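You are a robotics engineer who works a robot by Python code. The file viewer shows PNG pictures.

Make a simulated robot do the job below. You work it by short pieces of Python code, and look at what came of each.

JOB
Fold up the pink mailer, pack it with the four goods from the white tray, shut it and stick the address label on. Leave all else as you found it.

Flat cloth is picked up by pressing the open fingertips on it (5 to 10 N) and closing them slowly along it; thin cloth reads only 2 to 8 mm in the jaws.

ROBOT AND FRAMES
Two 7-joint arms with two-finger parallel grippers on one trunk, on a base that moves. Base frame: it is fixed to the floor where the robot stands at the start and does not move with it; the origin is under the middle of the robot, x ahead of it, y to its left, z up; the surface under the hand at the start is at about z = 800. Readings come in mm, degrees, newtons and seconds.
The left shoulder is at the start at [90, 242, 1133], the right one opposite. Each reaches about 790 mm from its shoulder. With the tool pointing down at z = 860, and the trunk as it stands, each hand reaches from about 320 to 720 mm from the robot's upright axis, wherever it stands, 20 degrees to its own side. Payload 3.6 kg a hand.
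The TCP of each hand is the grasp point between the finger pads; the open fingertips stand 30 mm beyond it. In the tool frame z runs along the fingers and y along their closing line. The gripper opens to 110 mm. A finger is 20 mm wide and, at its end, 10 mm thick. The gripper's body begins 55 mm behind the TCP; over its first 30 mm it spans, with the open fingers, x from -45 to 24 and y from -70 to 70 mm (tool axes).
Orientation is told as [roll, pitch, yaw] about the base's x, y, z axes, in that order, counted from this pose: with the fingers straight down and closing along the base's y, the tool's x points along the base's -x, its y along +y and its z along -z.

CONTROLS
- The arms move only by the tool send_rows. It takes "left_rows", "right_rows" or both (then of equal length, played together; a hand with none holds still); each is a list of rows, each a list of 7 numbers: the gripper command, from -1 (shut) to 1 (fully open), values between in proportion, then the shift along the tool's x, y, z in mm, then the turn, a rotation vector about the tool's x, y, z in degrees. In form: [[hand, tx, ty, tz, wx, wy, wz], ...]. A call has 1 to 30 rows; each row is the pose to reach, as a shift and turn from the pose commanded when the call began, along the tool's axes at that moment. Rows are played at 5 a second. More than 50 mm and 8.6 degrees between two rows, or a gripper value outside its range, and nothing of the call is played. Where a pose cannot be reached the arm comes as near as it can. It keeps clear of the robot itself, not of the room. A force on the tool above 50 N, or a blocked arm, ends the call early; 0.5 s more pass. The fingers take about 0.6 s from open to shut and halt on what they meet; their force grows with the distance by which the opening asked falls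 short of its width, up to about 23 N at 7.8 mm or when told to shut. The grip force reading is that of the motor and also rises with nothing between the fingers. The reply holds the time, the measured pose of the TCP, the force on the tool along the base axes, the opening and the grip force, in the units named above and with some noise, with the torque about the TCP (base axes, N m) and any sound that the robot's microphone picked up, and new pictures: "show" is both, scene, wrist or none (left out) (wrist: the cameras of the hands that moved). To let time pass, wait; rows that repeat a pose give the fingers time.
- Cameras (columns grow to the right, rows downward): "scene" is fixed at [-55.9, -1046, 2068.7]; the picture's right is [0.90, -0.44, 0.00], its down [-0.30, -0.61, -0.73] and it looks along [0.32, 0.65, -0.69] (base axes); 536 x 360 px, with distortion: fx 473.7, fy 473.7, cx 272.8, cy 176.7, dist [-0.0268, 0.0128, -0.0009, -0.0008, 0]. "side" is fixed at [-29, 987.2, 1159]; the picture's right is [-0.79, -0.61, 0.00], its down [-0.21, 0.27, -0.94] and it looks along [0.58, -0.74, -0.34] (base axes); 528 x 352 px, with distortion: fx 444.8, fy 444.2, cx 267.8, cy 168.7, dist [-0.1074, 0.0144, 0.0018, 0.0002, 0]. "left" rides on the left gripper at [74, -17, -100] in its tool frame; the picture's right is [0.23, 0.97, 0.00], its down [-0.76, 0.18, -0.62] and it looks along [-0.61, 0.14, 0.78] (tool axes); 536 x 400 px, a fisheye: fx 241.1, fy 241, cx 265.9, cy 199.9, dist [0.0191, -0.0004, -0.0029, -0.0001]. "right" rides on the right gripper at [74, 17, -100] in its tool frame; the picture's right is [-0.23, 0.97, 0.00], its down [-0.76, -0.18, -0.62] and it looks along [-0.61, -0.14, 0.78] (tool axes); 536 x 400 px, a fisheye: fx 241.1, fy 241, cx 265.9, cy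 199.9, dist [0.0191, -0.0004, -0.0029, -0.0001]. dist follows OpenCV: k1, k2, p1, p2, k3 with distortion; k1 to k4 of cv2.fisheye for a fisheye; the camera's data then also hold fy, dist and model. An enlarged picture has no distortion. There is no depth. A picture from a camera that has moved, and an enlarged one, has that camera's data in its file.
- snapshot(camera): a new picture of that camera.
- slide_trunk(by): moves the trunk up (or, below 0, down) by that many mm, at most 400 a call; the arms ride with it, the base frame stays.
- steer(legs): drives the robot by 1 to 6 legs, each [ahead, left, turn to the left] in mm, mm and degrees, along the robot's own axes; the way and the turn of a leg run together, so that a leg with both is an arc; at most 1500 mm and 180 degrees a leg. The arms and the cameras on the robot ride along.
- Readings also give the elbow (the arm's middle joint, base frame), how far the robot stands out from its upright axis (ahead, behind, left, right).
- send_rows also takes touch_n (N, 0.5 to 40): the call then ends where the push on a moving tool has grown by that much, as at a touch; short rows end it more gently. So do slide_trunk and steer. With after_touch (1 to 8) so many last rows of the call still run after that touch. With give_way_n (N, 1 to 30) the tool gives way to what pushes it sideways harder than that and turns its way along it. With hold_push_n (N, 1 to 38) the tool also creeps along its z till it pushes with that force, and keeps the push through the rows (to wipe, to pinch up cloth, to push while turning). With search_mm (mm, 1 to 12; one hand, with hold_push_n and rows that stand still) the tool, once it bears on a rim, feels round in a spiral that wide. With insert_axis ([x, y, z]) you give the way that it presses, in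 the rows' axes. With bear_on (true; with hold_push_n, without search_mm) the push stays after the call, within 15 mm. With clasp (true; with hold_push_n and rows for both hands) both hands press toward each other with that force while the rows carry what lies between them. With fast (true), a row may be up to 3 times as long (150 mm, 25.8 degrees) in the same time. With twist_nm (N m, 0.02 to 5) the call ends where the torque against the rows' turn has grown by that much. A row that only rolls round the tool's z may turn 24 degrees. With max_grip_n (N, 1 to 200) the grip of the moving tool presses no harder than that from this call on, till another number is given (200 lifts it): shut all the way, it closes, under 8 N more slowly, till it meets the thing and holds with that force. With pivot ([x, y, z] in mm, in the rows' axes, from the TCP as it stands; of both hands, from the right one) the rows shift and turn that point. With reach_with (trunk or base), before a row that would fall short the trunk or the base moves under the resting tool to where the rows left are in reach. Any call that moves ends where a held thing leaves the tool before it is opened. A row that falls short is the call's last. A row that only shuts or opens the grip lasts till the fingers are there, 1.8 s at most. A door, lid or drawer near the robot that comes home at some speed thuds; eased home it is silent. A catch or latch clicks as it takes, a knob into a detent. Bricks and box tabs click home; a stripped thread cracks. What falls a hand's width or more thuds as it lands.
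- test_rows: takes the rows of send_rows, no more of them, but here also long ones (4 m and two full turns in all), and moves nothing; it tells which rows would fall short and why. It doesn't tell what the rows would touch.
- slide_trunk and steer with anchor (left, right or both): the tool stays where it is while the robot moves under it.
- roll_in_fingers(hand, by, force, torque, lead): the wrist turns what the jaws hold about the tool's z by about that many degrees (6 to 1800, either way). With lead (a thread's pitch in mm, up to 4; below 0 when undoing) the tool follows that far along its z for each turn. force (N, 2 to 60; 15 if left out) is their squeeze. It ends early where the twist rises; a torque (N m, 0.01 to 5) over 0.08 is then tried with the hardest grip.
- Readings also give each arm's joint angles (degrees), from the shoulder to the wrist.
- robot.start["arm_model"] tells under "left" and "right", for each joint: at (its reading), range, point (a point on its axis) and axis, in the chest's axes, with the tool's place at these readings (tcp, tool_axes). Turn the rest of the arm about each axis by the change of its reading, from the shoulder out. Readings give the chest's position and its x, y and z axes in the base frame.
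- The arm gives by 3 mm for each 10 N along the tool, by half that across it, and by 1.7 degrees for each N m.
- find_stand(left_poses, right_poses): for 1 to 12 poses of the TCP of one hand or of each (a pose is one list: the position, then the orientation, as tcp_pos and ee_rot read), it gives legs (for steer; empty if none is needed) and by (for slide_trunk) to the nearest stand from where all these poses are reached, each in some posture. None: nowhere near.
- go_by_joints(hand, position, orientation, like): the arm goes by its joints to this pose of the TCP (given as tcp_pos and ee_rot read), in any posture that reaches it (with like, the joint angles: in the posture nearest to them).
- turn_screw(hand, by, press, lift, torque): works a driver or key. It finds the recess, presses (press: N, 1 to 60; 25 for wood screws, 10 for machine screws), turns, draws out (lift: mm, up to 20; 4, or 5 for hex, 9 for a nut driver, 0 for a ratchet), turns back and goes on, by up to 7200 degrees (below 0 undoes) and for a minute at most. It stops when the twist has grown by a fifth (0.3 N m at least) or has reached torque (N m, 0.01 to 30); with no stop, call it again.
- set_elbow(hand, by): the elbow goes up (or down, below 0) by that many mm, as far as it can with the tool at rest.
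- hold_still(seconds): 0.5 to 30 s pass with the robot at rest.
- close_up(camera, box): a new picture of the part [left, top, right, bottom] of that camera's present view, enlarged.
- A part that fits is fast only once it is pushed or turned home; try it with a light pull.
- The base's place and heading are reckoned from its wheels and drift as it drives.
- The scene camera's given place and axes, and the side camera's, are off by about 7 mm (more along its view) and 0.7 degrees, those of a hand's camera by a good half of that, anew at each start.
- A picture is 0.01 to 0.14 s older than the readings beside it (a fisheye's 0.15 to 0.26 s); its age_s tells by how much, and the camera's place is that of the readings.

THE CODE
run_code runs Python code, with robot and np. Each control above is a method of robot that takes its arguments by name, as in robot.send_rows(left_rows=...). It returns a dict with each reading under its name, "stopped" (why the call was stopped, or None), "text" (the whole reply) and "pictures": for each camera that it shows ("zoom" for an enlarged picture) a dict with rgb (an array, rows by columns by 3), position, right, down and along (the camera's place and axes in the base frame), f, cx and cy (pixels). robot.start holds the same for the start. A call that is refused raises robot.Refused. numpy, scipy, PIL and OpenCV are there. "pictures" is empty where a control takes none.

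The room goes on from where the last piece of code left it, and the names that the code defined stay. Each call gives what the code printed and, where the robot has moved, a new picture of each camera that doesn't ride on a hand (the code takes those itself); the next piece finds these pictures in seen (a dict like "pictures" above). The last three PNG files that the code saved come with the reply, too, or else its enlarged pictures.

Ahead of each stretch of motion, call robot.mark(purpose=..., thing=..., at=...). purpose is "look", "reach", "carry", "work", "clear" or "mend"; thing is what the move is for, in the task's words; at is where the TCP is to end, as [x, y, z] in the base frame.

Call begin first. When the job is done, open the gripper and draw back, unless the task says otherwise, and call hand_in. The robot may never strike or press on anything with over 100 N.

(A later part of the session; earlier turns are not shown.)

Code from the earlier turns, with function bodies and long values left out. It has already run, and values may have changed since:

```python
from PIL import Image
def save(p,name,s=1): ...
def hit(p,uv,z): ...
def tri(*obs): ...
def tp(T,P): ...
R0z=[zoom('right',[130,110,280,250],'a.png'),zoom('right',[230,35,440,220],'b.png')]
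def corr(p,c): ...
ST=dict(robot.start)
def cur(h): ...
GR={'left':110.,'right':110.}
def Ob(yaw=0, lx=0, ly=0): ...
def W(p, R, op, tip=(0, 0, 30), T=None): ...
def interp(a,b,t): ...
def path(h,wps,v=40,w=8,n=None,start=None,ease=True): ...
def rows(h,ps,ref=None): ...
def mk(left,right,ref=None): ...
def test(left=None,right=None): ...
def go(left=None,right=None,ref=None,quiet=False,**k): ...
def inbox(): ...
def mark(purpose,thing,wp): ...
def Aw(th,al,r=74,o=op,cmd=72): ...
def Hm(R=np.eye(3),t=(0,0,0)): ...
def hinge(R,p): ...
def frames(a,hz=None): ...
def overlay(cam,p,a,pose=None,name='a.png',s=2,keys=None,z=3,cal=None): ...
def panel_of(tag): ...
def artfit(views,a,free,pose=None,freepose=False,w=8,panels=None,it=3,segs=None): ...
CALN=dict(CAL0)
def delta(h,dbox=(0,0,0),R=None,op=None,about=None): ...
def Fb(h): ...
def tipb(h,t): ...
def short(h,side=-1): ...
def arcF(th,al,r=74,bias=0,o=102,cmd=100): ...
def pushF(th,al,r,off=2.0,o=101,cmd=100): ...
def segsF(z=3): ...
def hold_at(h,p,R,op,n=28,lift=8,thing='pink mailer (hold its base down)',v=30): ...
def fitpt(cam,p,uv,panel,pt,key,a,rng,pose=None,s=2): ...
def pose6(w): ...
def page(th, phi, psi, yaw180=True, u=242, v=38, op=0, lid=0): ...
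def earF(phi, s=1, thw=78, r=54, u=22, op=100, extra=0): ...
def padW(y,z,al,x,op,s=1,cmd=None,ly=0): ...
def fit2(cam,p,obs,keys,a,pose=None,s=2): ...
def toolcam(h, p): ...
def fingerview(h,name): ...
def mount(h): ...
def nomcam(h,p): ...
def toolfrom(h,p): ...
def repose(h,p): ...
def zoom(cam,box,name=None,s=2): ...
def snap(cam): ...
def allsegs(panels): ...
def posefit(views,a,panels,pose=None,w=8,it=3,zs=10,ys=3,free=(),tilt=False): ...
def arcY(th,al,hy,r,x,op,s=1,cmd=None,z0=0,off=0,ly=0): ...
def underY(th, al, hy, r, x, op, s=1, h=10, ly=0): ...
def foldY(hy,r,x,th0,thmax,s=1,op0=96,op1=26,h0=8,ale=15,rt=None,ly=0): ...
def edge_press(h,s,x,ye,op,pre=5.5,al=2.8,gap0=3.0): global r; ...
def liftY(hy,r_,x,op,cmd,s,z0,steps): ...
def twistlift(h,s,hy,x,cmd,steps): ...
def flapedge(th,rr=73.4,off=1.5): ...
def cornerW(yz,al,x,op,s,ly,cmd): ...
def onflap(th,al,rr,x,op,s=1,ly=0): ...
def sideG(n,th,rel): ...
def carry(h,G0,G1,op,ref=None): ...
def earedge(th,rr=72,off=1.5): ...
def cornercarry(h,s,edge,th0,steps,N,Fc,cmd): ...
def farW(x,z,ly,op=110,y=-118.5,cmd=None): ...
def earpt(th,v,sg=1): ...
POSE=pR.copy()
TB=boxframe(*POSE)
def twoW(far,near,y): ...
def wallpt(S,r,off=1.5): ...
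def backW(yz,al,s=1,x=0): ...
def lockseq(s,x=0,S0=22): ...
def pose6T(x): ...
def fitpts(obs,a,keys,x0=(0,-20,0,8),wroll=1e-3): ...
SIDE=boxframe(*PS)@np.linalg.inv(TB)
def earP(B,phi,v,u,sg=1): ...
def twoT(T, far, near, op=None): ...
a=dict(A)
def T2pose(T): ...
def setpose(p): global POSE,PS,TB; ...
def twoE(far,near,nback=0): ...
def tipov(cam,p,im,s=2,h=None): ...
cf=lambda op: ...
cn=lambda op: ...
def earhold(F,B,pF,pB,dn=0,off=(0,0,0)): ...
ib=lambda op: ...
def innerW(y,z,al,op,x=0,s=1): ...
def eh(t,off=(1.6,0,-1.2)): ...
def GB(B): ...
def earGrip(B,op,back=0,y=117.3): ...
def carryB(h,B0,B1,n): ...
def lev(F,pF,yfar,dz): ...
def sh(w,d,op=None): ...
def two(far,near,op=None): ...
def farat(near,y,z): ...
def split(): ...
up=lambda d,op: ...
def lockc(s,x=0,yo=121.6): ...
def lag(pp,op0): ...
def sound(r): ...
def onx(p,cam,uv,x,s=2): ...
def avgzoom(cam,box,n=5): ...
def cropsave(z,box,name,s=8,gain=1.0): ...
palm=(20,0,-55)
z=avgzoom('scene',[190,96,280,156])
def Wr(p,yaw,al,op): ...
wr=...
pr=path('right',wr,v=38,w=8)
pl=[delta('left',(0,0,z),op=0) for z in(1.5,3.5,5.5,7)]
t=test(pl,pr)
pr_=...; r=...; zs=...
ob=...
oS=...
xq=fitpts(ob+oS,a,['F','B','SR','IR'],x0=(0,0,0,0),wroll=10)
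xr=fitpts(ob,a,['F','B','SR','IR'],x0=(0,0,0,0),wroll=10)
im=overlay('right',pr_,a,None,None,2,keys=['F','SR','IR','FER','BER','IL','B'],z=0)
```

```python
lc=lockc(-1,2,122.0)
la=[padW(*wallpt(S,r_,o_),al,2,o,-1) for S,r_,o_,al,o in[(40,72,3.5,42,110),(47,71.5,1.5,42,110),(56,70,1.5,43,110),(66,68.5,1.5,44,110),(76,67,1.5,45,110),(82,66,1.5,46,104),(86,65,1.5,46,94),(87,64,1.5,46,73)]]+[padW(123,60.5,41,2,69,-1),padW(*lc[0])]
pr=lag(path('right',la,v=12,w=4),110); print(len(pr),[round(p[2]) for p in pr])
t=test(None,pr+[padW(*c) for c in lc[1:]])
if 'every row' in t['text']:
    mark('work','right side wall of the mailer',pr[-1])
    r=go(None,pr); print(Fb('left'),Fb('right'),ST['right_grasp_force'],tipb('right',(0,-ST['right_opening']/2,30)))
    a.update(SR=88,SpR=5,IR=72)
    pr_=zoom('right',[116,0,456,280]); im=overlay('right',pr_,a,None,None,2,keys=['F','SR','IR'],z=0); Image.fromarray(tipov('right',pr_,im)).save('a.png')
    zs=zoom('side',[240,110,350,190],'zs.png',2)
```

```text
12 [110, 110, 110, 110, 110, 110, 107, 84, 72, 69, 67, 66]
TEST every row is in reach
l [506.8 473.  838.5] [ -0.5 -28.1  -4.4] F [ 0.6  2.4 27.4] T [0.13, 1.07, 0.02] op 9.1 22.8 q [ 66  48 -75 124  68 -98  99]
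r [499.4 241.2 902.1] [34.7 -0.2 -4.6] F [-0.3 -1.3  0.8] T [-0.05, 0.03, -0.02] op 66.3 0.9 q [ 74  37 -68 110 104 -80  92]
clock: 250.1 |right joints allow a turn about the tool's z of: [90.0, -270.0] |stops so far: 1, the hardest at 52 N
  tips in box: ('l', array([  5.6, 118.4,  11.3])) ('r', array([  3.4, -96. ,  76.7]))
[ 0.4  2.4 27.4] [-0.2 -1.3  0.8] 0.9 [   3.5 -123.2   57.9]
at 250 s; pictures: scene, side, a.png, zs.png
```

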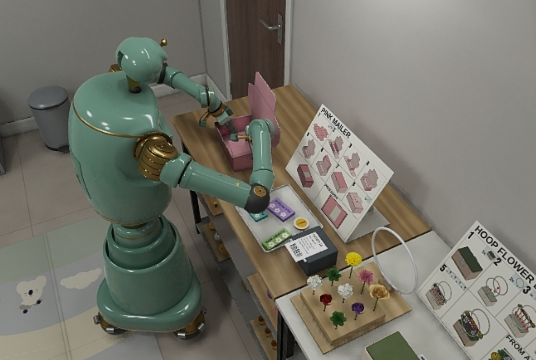

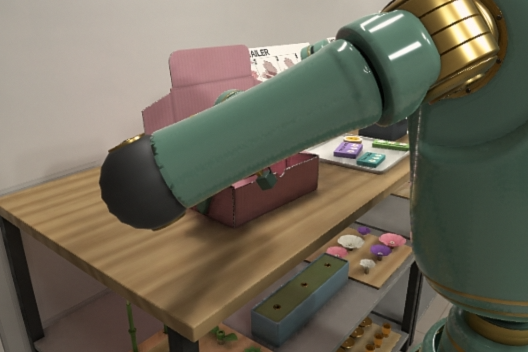

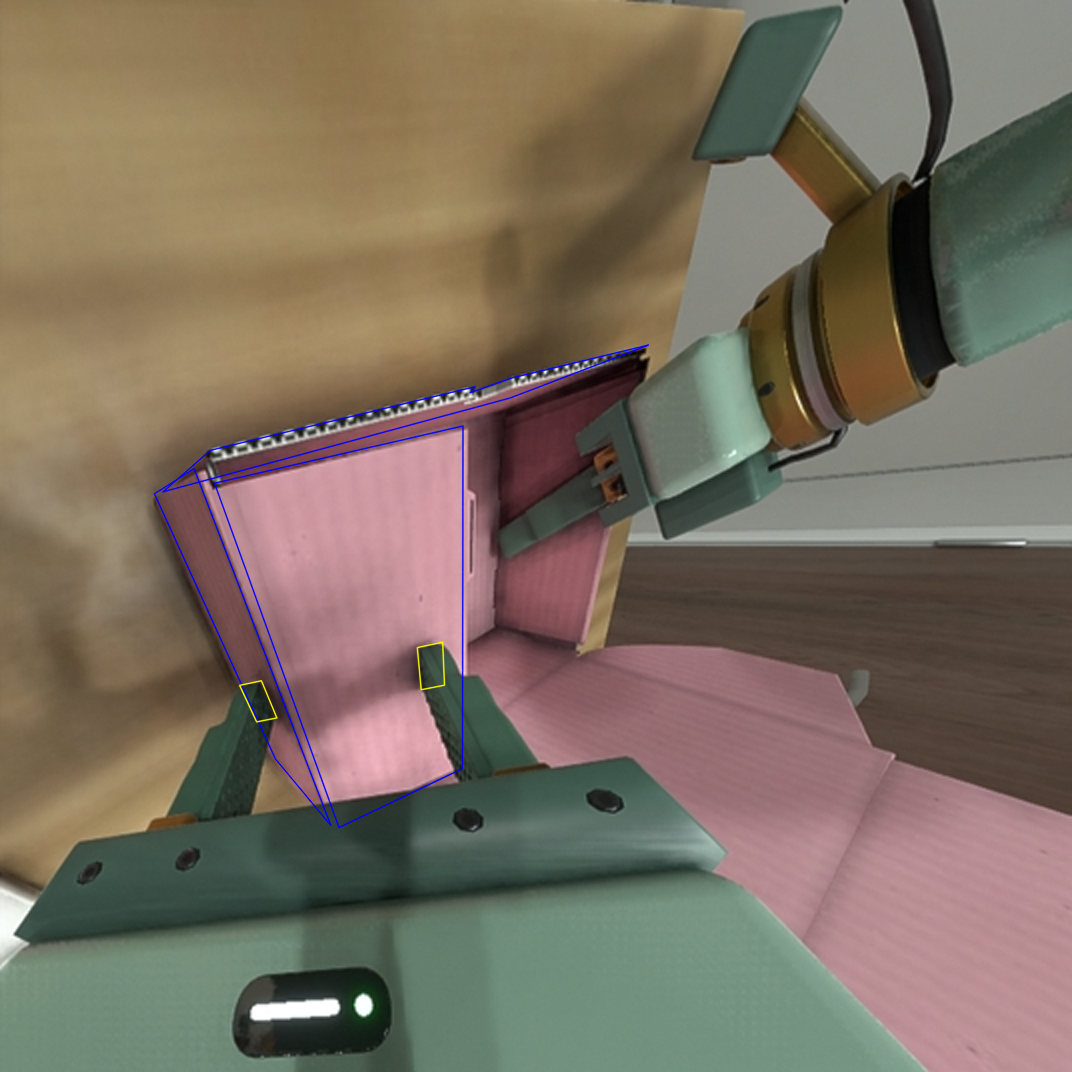

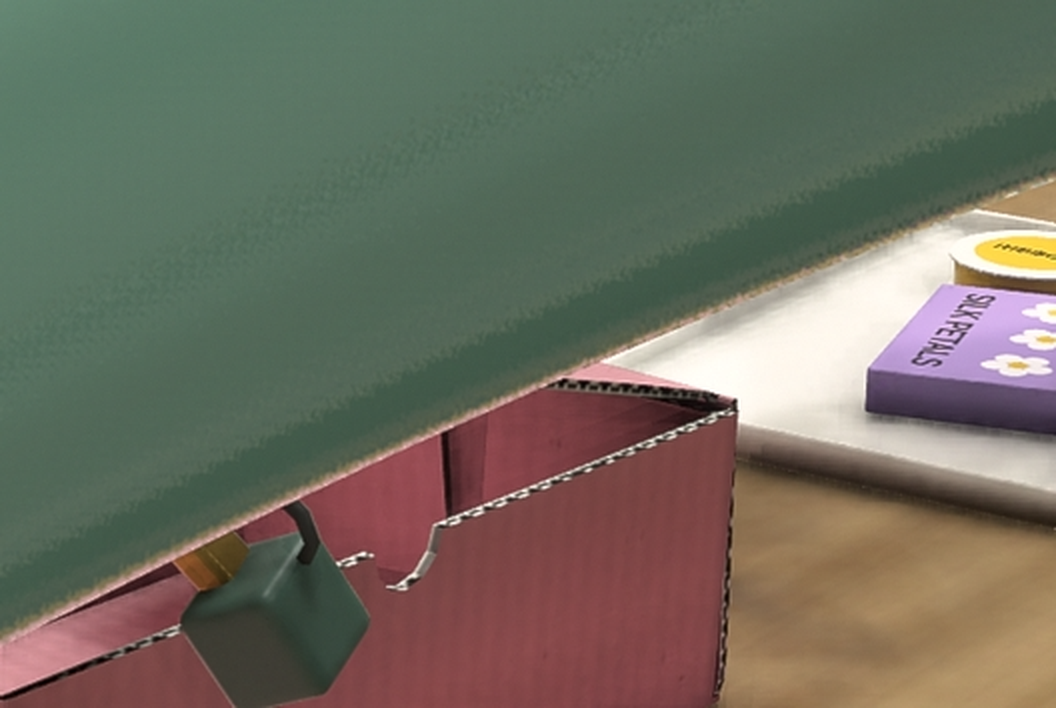

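```python
lys=[0,0,0,0,-7,-15,-22,-27]; dz=[0,0,0,0,1,2,3,2]; xs=[2,2,2,2,3,4,5,6]
ws=[padW(c[0],c[1]+d,c[2],x,c[4],-1,ly=l) for c,l,d,x in zip(lc[1:],lys,dz,xs)]
ws+=[W((7,-114,23),Ob(0,0,-30),15),W((7,-116,21.5),Ob(0,0,-31),10)]
pr=lag(path('right',ws,v=8,w=5),GR['right']); pr+=[W((7,-116.3,21),Ob(0,0,-31),o) for o in(5,0,0)]
print(len(pr),[round(p[2]) for p in pr])
t=test(None,pr)
if 'every row' in t['text']:
    mark('work','right inner flap of the mailer',pr[-1])
    r=go(None,pr); print(Fb('left'),Fb('right'),ST['right_grasp_force'],tipb('right',palm),sound(r))
    z2=zoom('right',[156,60,356,260],'z2.png',2)
    zs=zoom('side',[240,110,350,190],'zs.png',2)
```

```text
18 [66, 65, 64, 62, 61, 58, 54, 51, 47, 43, 38, 32, 26, 17, 10, 5, 0, 0]
TEST every row is in reach
l [506.7 473.1 838.6] [ -0.3 -28.1  -4.5] F [ 3.5 -0.7 27.5] T [0.31, 1.95, 0.03] op 9.2 23.2 q [ 66  47 -75 124  68 -99 100]
r [485.5 245.1 856.3] [  1.7 -31.7  -5.5] F [-1.4  9.1 17.8] T [0.55, -0.19, 0.04] op 23.4 22.3 q [  87   22  -98  119   76 -111  140]
clock: 253.8 |right joints allow a turn about the tool's z of: [40.0, -320.0] |stops so far: 1, the hardest at 52 N
  tips in box: ('l', array([  5.5, 118.6,  11.4])) ('r', array([   4.9, -109.6,   30.1]))
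[ 3.5 -0.4 27.5] [-2.1  9.  17.8] 22.3 [ -56.7 -111.3   91.9] []
at 254 s; pictures: scene, side, z2.png, zs.png
```

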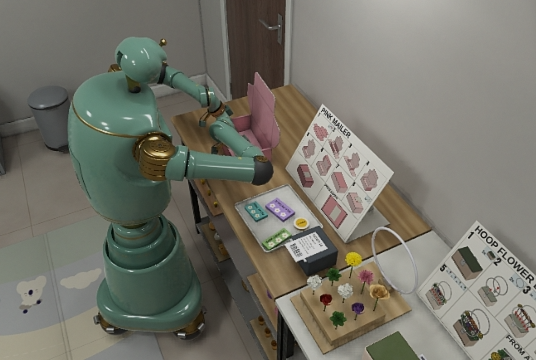

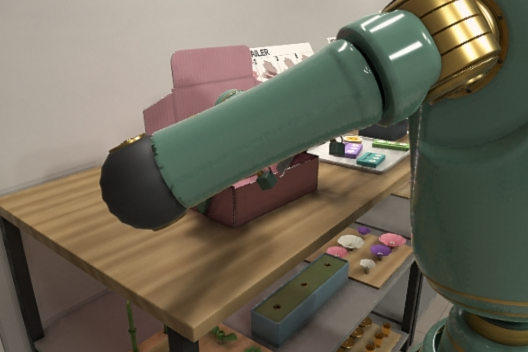

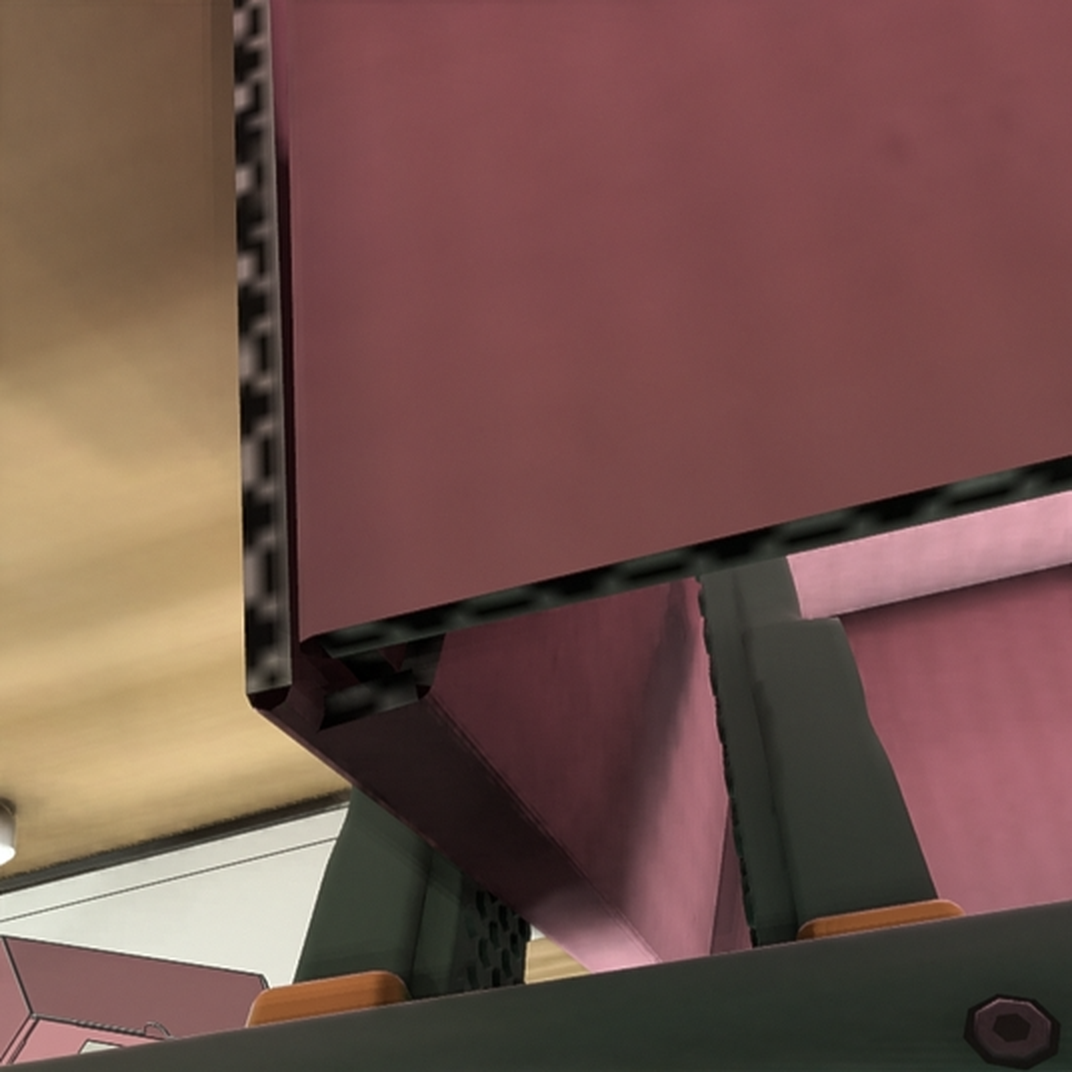

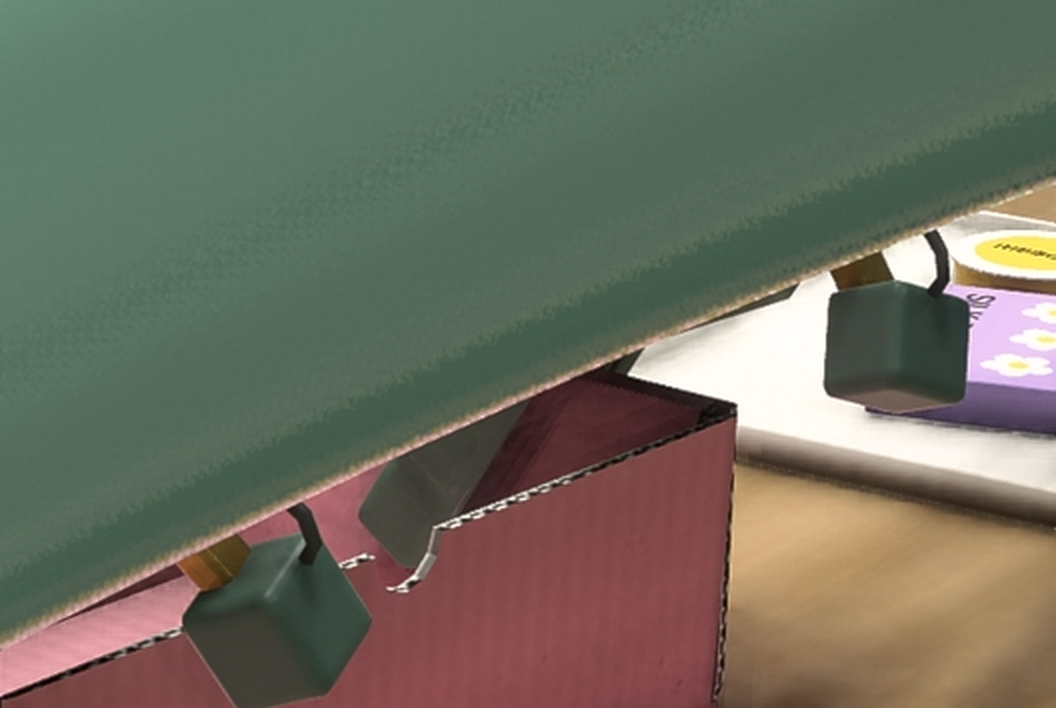

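```python
pr=[delta('right',(0,0,z),op=0) for z in(3,6,9,10,10,10)]
r=go(None,pr); print(Fb('left'),Fb('right'),ST['right_grasp_force'],tipb('right',palm),sound(r))
z2=zoom('right',[156,60,356,260],'z2.png',2)
```

```text
l [506.7 473.  838.7] [ -0.7 -28.3  -4.4] F [ 3.2 -1.1 27.8] T [0.16, 1.49, 0.01] op 9.1 22.9 q [ 66  48 -75 124  68 -98  99]
r [486.8 245.4 856.8] [  1.6 -30.9  -5.5] F [-1.9 10.4 -0.3] T [0.61, 0.04, 0.05] op 22.2 19.7 q [  87   22  -97  119   77 -111  140]
clock: 255.1 |right joints allow a turn about the tool's z of: [40.0, -310.0] |stops so far: 1, the hardest at 52 N
  tips in box: ('l', array([  5.6, 118.3,  11.6])) ('r', array([   5.9, -109.3,   30.4]))
[ 3.3 -0.8 27.8] [-2.8 10.2 -0.3] 19.7 [ -55.  -110.8   93. ] []
at 255 s; pictures: scene, side, z2.png
```

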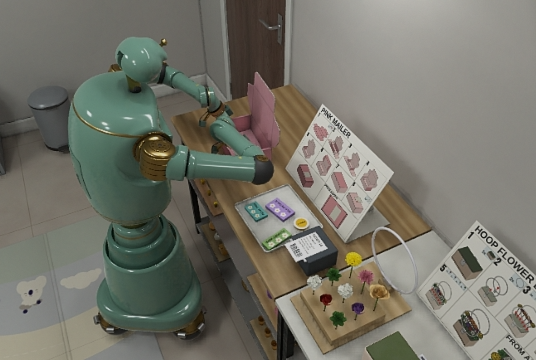

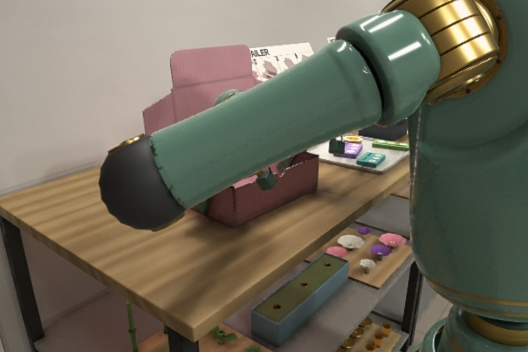

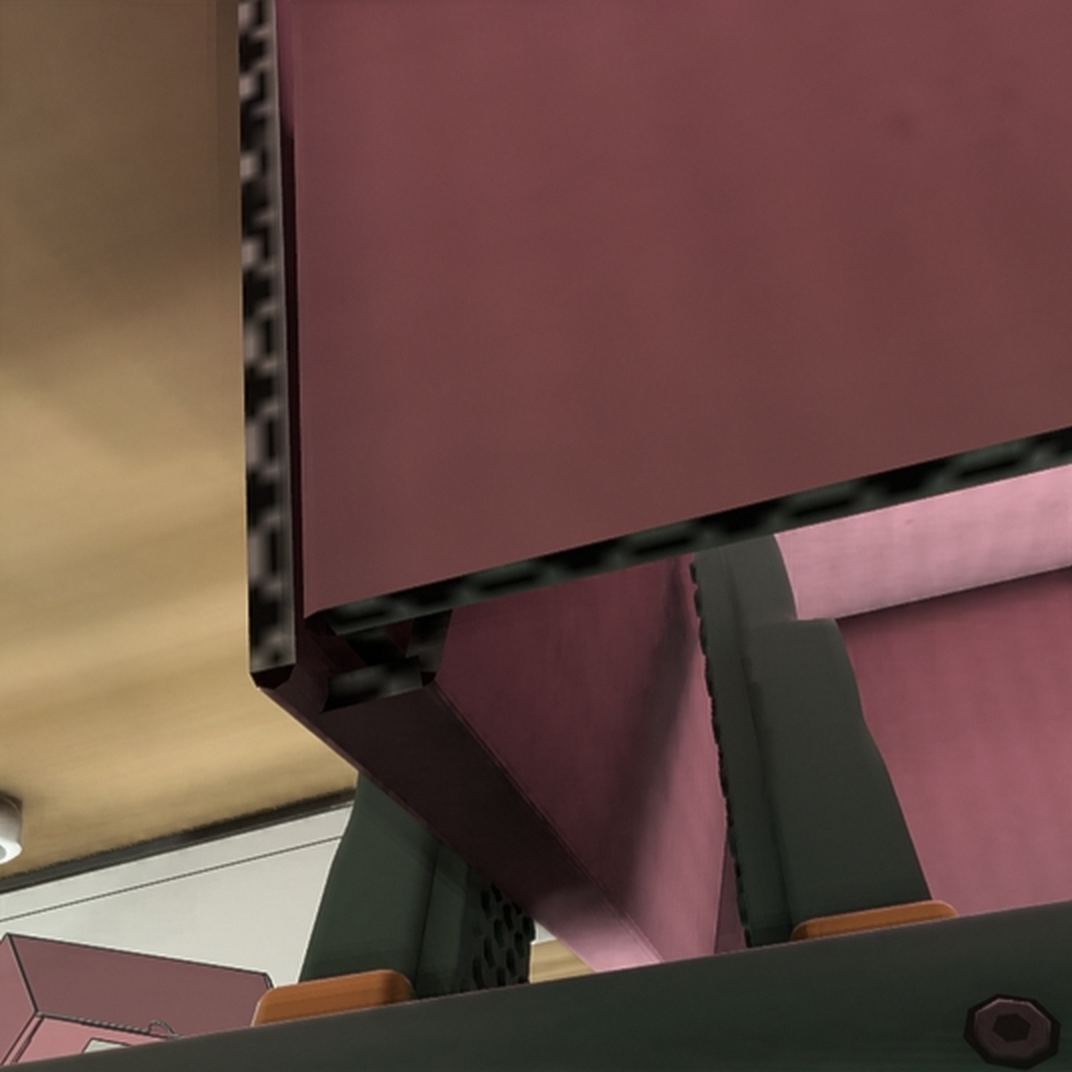

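```python
pr=[delta('right',(1.2,3.5,0),op=0),delta('right',(1.5,6.5,0),op=27),delta('right',(1.5,8,-3),op=31)]
mark('mend','right inner flap of the mailer',W((7,-116.3,19.5),Ob(0,0,-31),0))
r=go(None,pr,quiet=True); print(Fb('right'),ST['right_grasp_force'],ST['right_opening'],tipb('right',(0,0,30)))
z2=zoom('right',[156,60,356,260],'z1.png',2)
ws=[W((7,-106.5,23),Ob(0,0,-31),32),W((7,-106.5,19.5),Ob(0,0,-31),32)]+[W((7,-122+o/2,19.8),Ob(0,0,-31),o) for o in(27,22,17,12)]
pr=lag(ws,31)+[W((7,-116.5,19.8),Ob(0,0,-31),o) for o in(7,0,0)]
r=go(None,pr); print(Fb('left'),Fb('right'),ST['right_grasp_force'],tipb('right',palm),sound(r))
z2=zoom('right',[156,60,356,260],'z2.png',2)
```

```text
[ 0.2 -1.6  0.5] 1.2 31.9 [   8.  -106.6   28.3]
l [506.6 472.5 838.7] [ -0.3 -28.4  -4.7] F [ 0.1  1.4 29.9] T [0.34, 1.22, 0.25] op 9.1 22.8 q [ 66  48 -75 124  67 -98  99]
r [486.7 237.4 846.9] [  0.3 -31.   -5. ] F [-5.1 -8.4  8.3] T [-0.68, 0.05, -0.32] op 9.7 21.8 q [  86   23  -98  118   76 -112  140]
clock: 258.9 |right joints allow a turn about the tool's z of: [40.0, -320.0] |stops so far: 1, the hardest at 52 N
  tips in box: ('l', array([  5.6, 117.9,  11.6])) ('r', array([   6.5, -117.8,   20.5]))
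[-0.   1.4 29.9] [-4.4 -8.8  8.3] 21.8 [ -54.5 -118.    83. ] []
at 259 s; pictures: scene, side, z1.png, z2.png
```

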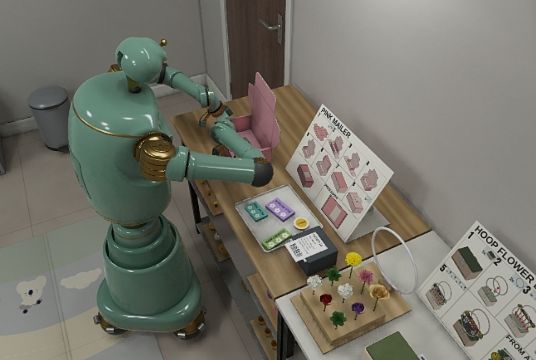

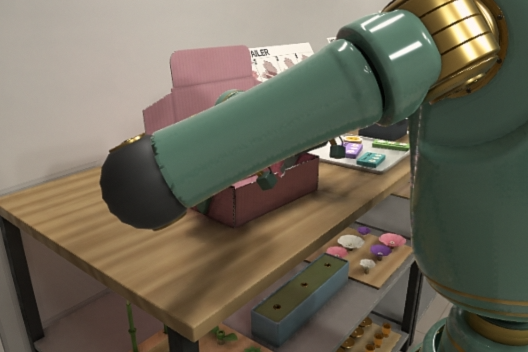

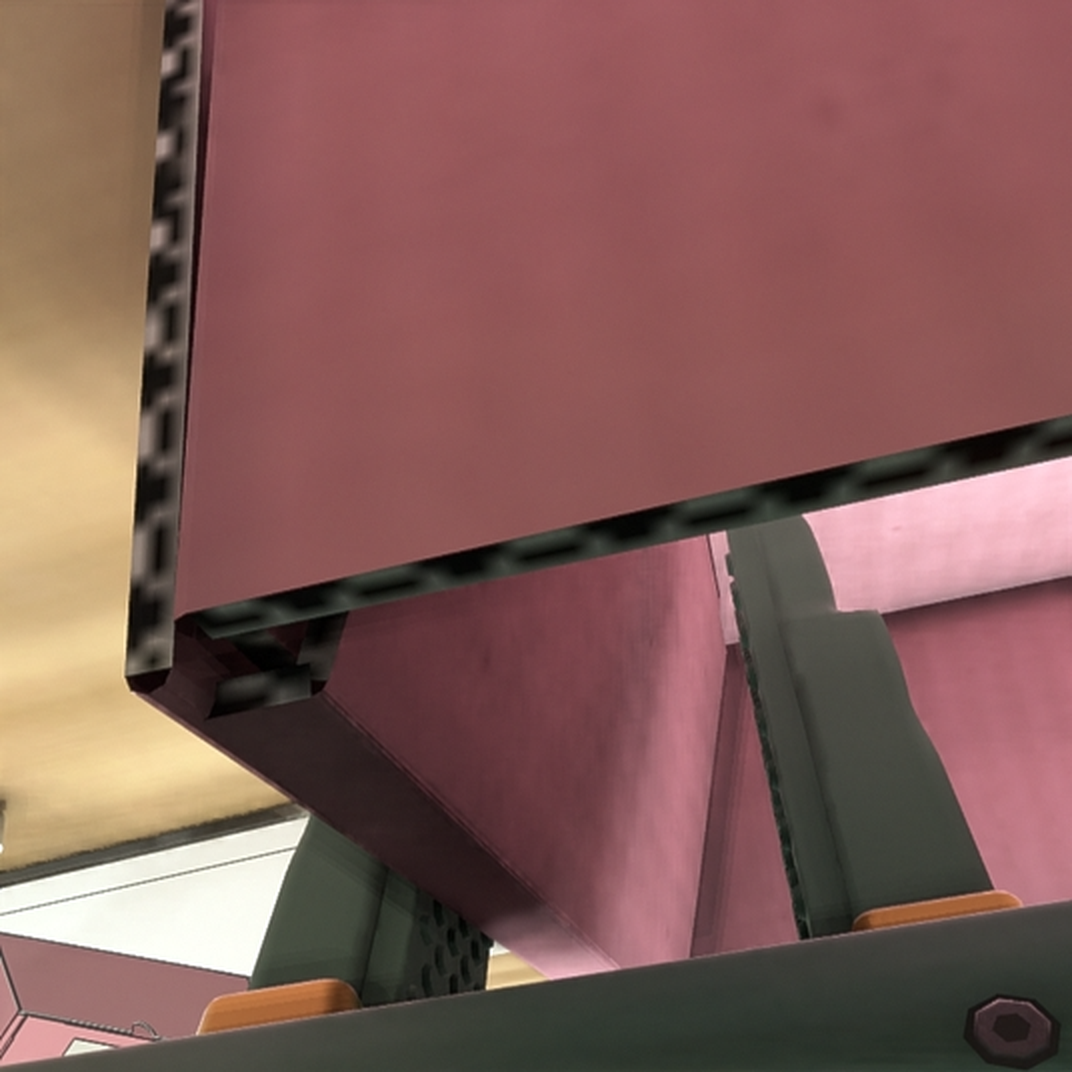

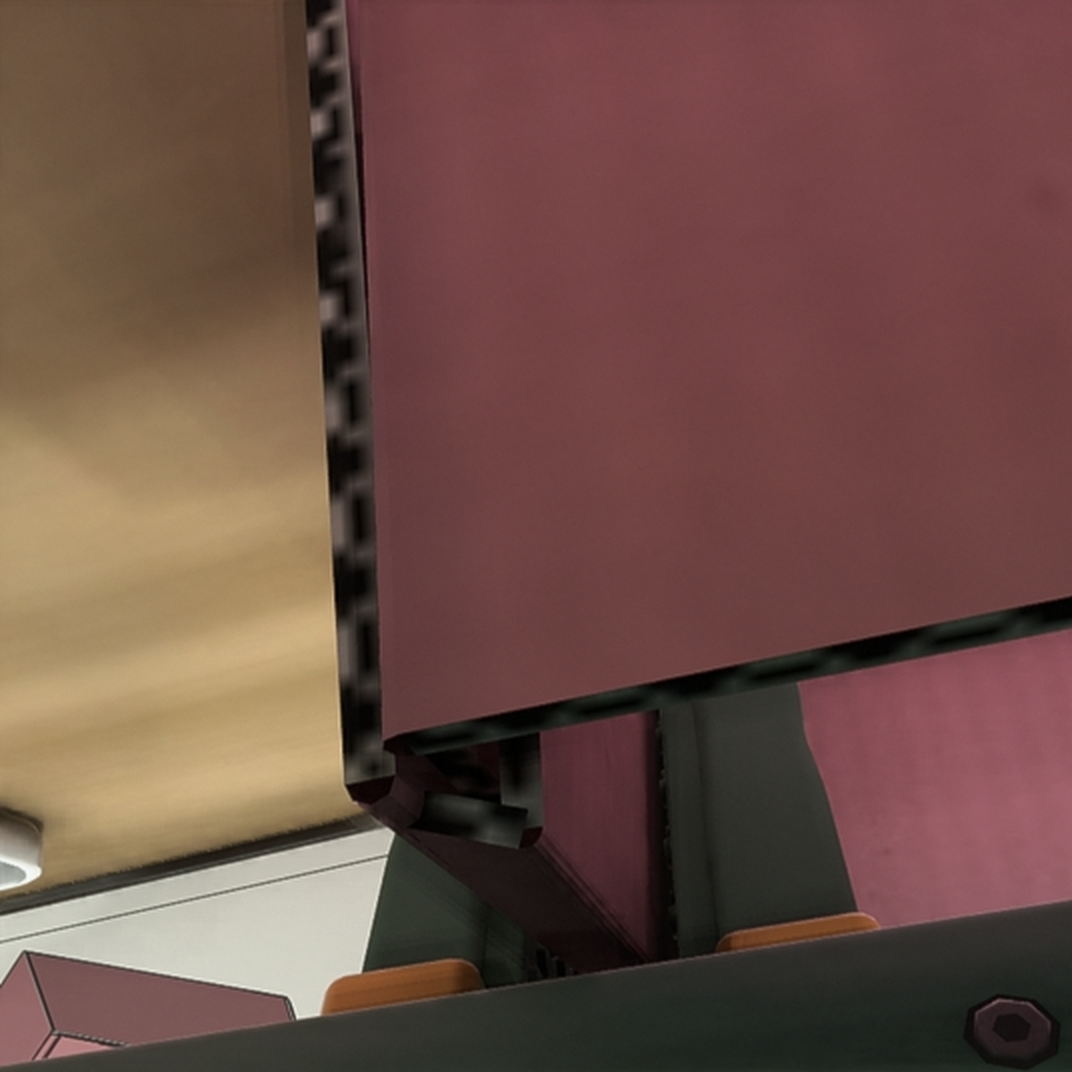

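```python
pr=[delta('right',d,op=0) for d in[(-1,-2.5,1),(-2,-4.5,2.5),(-2,-4.5,2.5)]]
mark('work','tabs of the right inner flap',W((7,-117,15),Ob(0,0,-31),0))
r=go(None,pr); print(Fb('right'),ST['right_ft_torque'],ST['right_grasp_force'],tipb('right',palm),sound(r))
z2=zoom('right',[156,60,356,260],'z1.png',2)
if not sound(r):
    pr=[delta('right',(0,0,-z),op=0) for z in(0,2,4,6,8,10,12,13.5,15,16,16)]
    r=go(None,pr,max_grip_n=7); print(Fb('left'),Fb('right'),ST['right_grasp_force'],tipb('right',palm),sound(r))
    z2=zoom('right',[156,60,356,260],'z2.png',2)
```

```text
l [506.  472.8 837.8] [ -0.4 -28.4  -4.9] F [ 0.5 -2.3 29.5] T [0.28, 1.46, -0.13] op 9.1 22.9 q [ 66  48 -75 124  68 -98  99]
r [485.9 237.2 846.5] [ -0.1 -31.   -4.9] F [1.  8.5 0.1] T [-0.12, 0.06, -0.13] op 8.7 22.8 q [  86   23  -98  119   76 -112  140]
clock: 259.9 |right joints allow a turn about the tool's z of: [40.0, -320.0] |stops so far: 1, the hardest at 52 N
  tips in box: ('l', array([  5. , 118.1,  10.7])) ('r', array([   5.7, -118.2,   20.1]))
[0.3 8.6 0.1] [-0.12, 0.06, -0.13] 22.8 [ -55.2 -117.9   82.6] []
l [505.9 472.7 837.8] [ -0.4 -28.4  -4.9] F [ 4.4 -1.1 29.4] T [0.24, 1.49, -0.12] op 9.1 22.8 q [ 66  48 -75 124  67 -98  99]
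r [484.5 236.8 839.6] [  0.1 -30.3  -5.2] F [-0.9  7.3 23.9] T [-0.02, 0.73, -0.22] op 9.3 8.5 q [  85   23  -98  118   76 -111  139]
clock: 262.3 |right joints allow a turn about the tool's z of: [40.0, -320.0] |heard: click, click |stops so far: 1, the hardest at 52 N
  tips in box: ('l', array([  4.9, 118. ,  10.7])) ('r', array([   4. , -118.7,   13. ]))
[ 4.5 -0.7 29.4] [-1.5  7.2 23.9] 8.5 [ -56.1 -118.4   76.3] [('heard', 'click, click')]
at 262 s; pictures: scene, side, z1.png, z2.png
```

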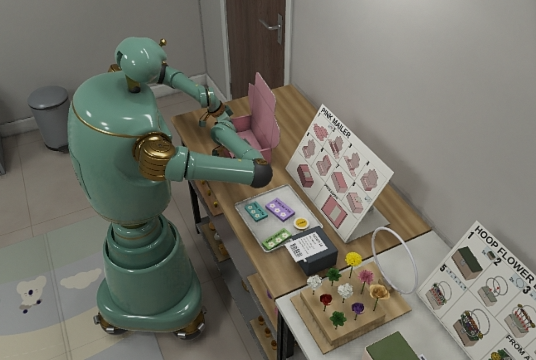

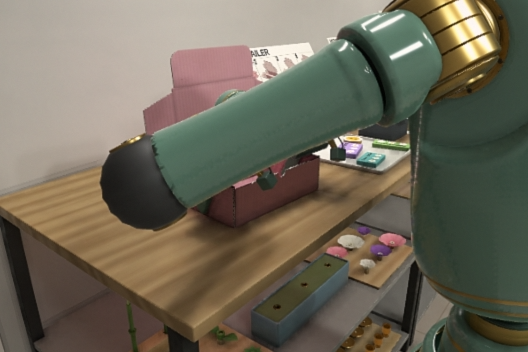

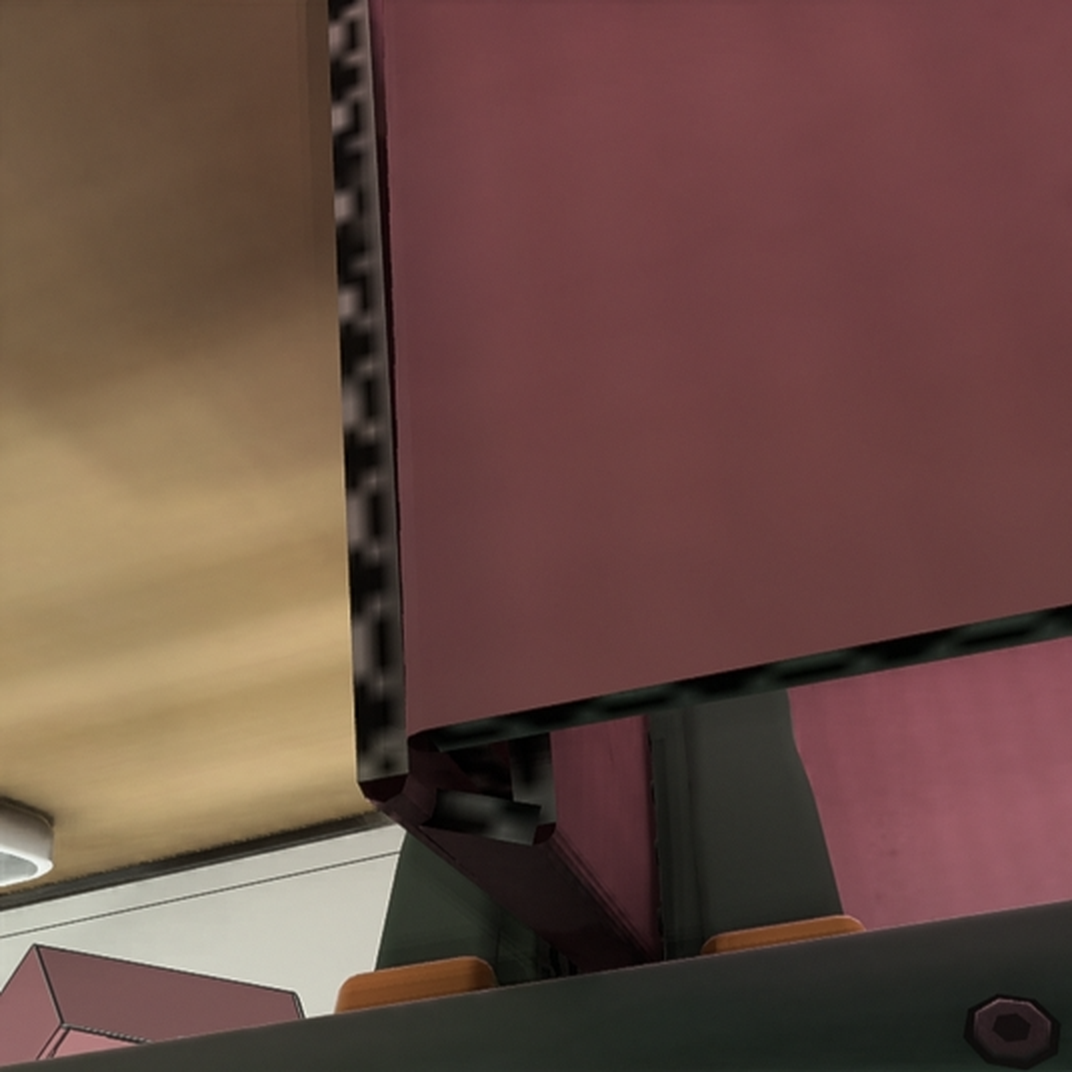

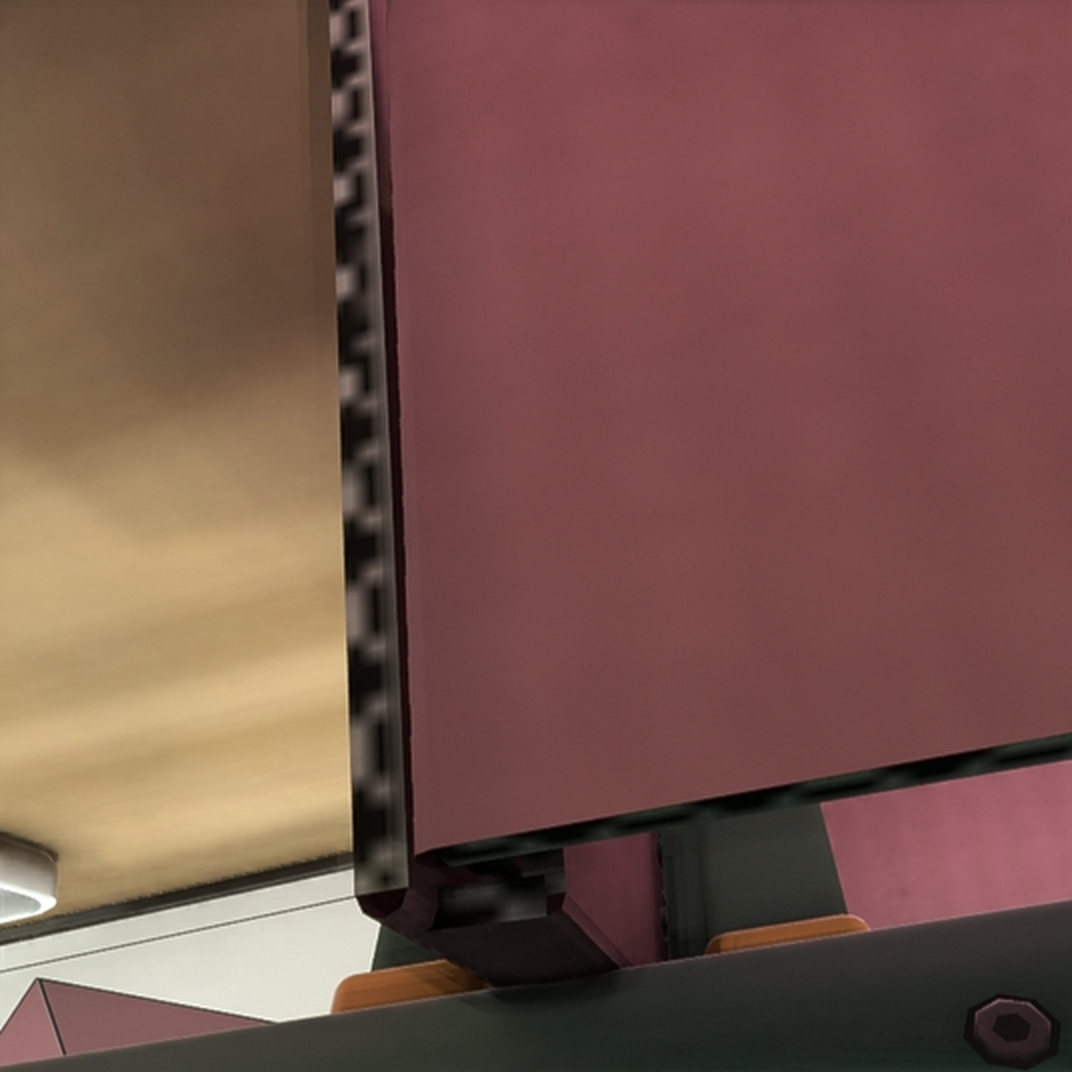

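```python
g1=avgzoom('scene',[232,180,332,260],3); save(g1,'g1.png',2)
g2=avgzoom('side',[315,120,415,185],3); save(g2,'g2.png',2)
print(CALN, R0z['rgb'].shape if isinstance(R0z,dict) else type(R0z))
save(R0z,'g3.png',2)
```

```text
{'side': array([ 0. , -0.2,  0. ,  1.1, -2.1, -2.2]), 'scene': array([0., 0., 0., 0., 0., 0.]), 'left': array([ 0.1, -0.1,  0.2, -0.4,  3.9,  2.3]), 'right': array([-0.1,  0.1, -0.1, -2.3,  0.9,  0.5])} <class 'list'>
Traceback (most recent call last):
  File "code133", line 4, in <module>
    save(R0z,'g3.png',2)
    ~~~~^^^^^^^^^^^^^^^^
  File "code1", line 7, in save
    im=Image.fromarray(p['rgb'])
                       ~^^^^^^^
TypeError: list indices must be integers or slices, not str
at 262 s; pictures: g1.png, g2.png
```

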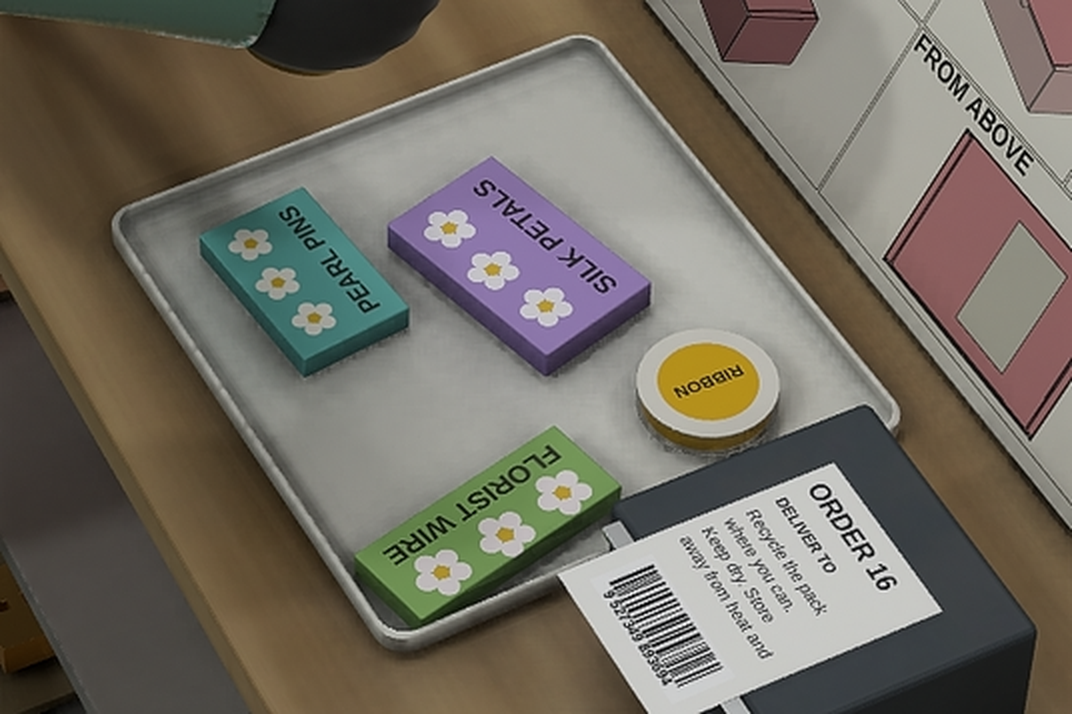

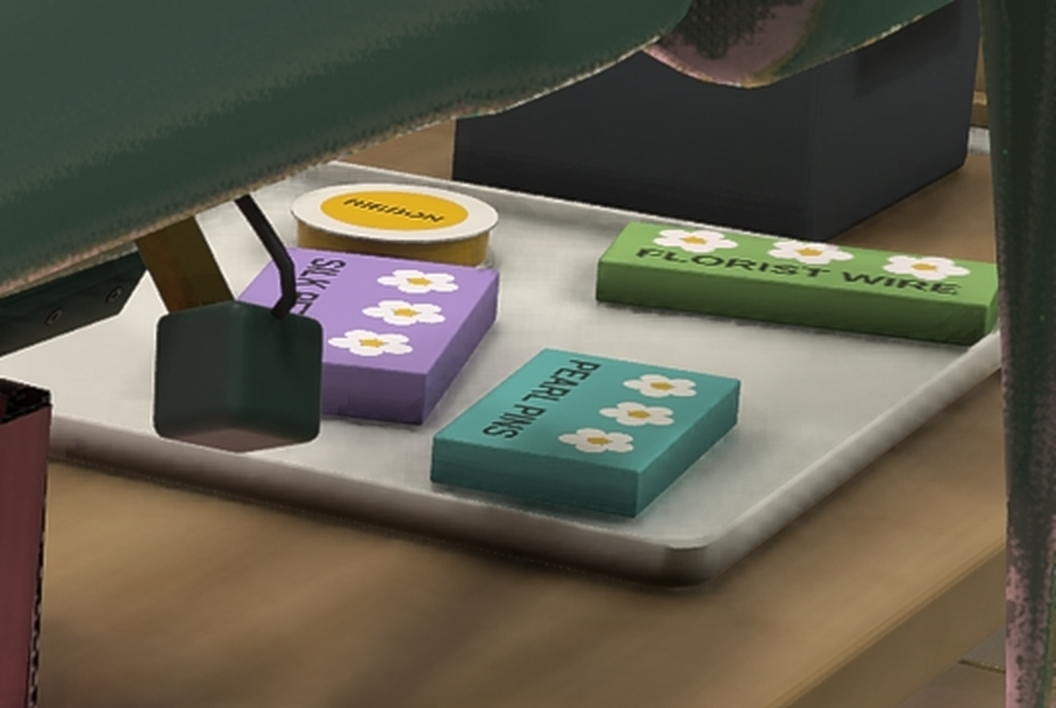

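```python
zb=avgzoom('scene',[195,60,305,185],3); im=overlay('scene',zb,dict(a,SR=90,SpR=90,IR=90,B=86,F=88),None,'g3.png',2,keys=['F','B','Lid','T','DL','DR','SR','SL'],z=1.5)
S2B=np.linalg.inv(SIDE)
def sidep(p):
    q=corr(p,CALN['side']); q['position']=tp(S2B,q['position'])
    for k in('right','down','along'): q[k]=S2B[:3,:3]@q[k]
    return q
h2=lambda uv:(np.array(uv,float)+.5)/2-.5
pairs={'t0':((409,306),(548,348)),'t1':((304,361),(740,379)),'t2':((200,238),(638,472)),'t3':((302,187),(431,435)),'p1':((547,357),(499,268)),'p2':((388,227),(426,374)),'g0':((555,426),(598,260)),'g1':((621,486),(629,223)),'g3':((356,555),(986,302)),'s':((707,381),(395,211))}
for k,(u1,u2) in pairs.items(): print(k,*tri((g1,h2(u1)),(sidep(g2),h2(u2))))
for nm,uv in[('teal bot',(637,517)),('purple bot',(425,423)),('green bot',(597,301))]: print(nm,hit(sidep(g2),h2(uv),804))
print([ (type(z),z['rgb'].shape) for z in R0z])
```

```text
t0 [432.5 -20.3 818.5] [2.3, 2.3]
t1 [384.3 -27.1 817.9] [3.6, 3.6]
t2 [374.   51.4 818. ] [3.4, 3.4]
t3 [422.5  58.6 818.6] [3.1, 3.1]
p1 [469.8 -69.3 819.9] [3.2, 3.2]
p2 [443.6  21.4 819.9] [2.8, 2.8]
g0 [ 457.1 -100.5  817.3] [2.9, 2.9]
g1 [ 466.1 -138.3  817.1] [3.0, 3.0]
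g3 [ 361.4 -124.3  818.1] [3.9, 3.9]
s [ 520.2 -107.2  818.1] [2.4, 2.4]
teal bot [382.   38.7 804. ]
purple bot [452.1   7.9 804. ]
green bot [ 464.1 -111.7  804. ]
[(<class 'dict'>, (536, 536, 3)), (<class 'dict'>, (536, 536, 3))]
at 262 s; pictures: g3.png
```

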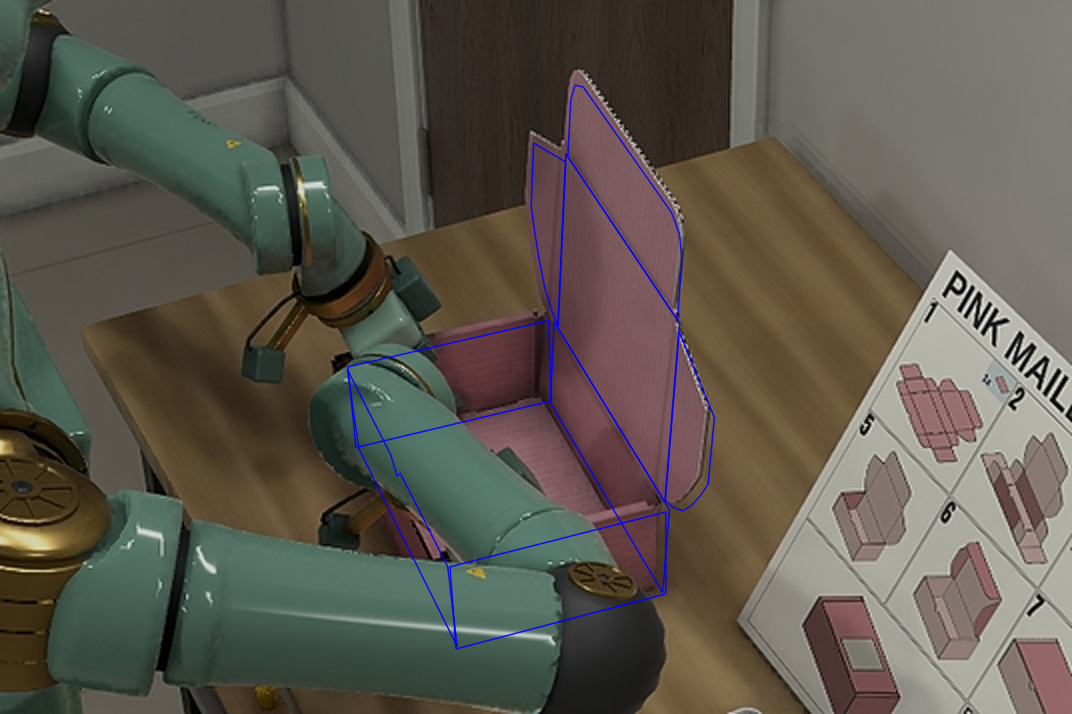

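```python
for nm,uv in[('p0',(651,284)),('p3',(491,157)),('p1',(547,357)),('p2',(388,227)),('sl',(636,381)),('sr',(779,381)),('g2',(419,617))]: print(nm,hit(g1,h2(uv),818))
I4=np.eye(4)
def Wb(p,yaw,op,lx=0,ly=0): return W(p,Ob(yaw,lx,ly),op,T=I4)
def upa(h,d,op,db=(0,0,0)): P,R=cur(h); return (P-R[:,2]*d+TB[:3,:3]@np.array(db,float),R,op)
pl=[delta('left',(.5,-1,6),op=0),delta('left',(1,-1,11),op=0),delta('left',(1,-1,12),op=26),delta('left',(1,-1,13),op=26)]
pr=[delta('right',(0,2,6),op=0),delta('right',(0,2.5,10),op=0),delta('right',(0,2.5,11),op=26),delta('right',(0,2.5,12),op=26)]
mark('clear','side walls of the mailer',pl[-1])
r=go(pl,pr,max_grip_n=200); print(sound(r),Fb('left'),Fb('right'))
z=avgzoom('scene',[190,96,280,156]); cropsave(z,[170,195,290,265],'z1.png',9,2.2)
wl=[W((-22,117,60),Ob(0,0,-28),26),W((-35,120,105),Ob(0,0,-22),26),W((-25,180,150),Ob(-25,0,-10),36),W((-10,225,185),Ob(-55,0,0),40)]
wr=[W((-22,-117,60),Ob(0,0,-28),26),W((-35,-120,105),Ob(0,0,-22),26),Wb((452,150,925),-30,50,0,-8),Wb((455,70,920),-58,75)]
pl=path('left',wl,v=35,w=8); pr=path('right',wr,v=35,w=8); print(len(pl),len(pr))
test(pl,pr+[Wb((484,-16,870),-74,78),Wb((484,-16,808),-74,78)])
```

```text
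p0 [522.4 -53.7 818. ]
p3 [496.7  38.  818. ]
p1 [467.3 -69.8 818. ]
p2 [441.5  21.1 818. ]
sl [492.8 -96.4 818. ]
sr [ 543.  -121.2  818. ]
g2 [ 365.9 -163.   818. ]
l [506.9 471.9 842.7] [ -0.8 -30.4  -4.2] F [0.  0.7 0.9] T [0.0, 0.11, 0.0] op 26.1 0.0 q [ 66  48 -75 126  65 -98 100]
r [486.5 237.3 843.1] [  0.  -31.1  -4.8] F [0.5 0.  0.9] T [-0.02, 0.07, -0.03] op 26.1 0.0 q [  86   23  -98  118   76 -112  140]
clock: 264.0 |left joints allow a turn about the tool's z of: [300.0, -80.0] |right joints allow a turn about the tool's z of: [40.0, -320.0] |stops so far: 1, the hardest at 52 N
  tips in box: ('l', array([  6.9, 117.2,  16.1])) ('r', array([   6.3, -118. ,   16.7]))
[] [-0.1  0.7  0.9] [0.5 0.  0.9]
12 12
TEST every row is in reach
at 264 s; pictures: scene, side, z1.png
```

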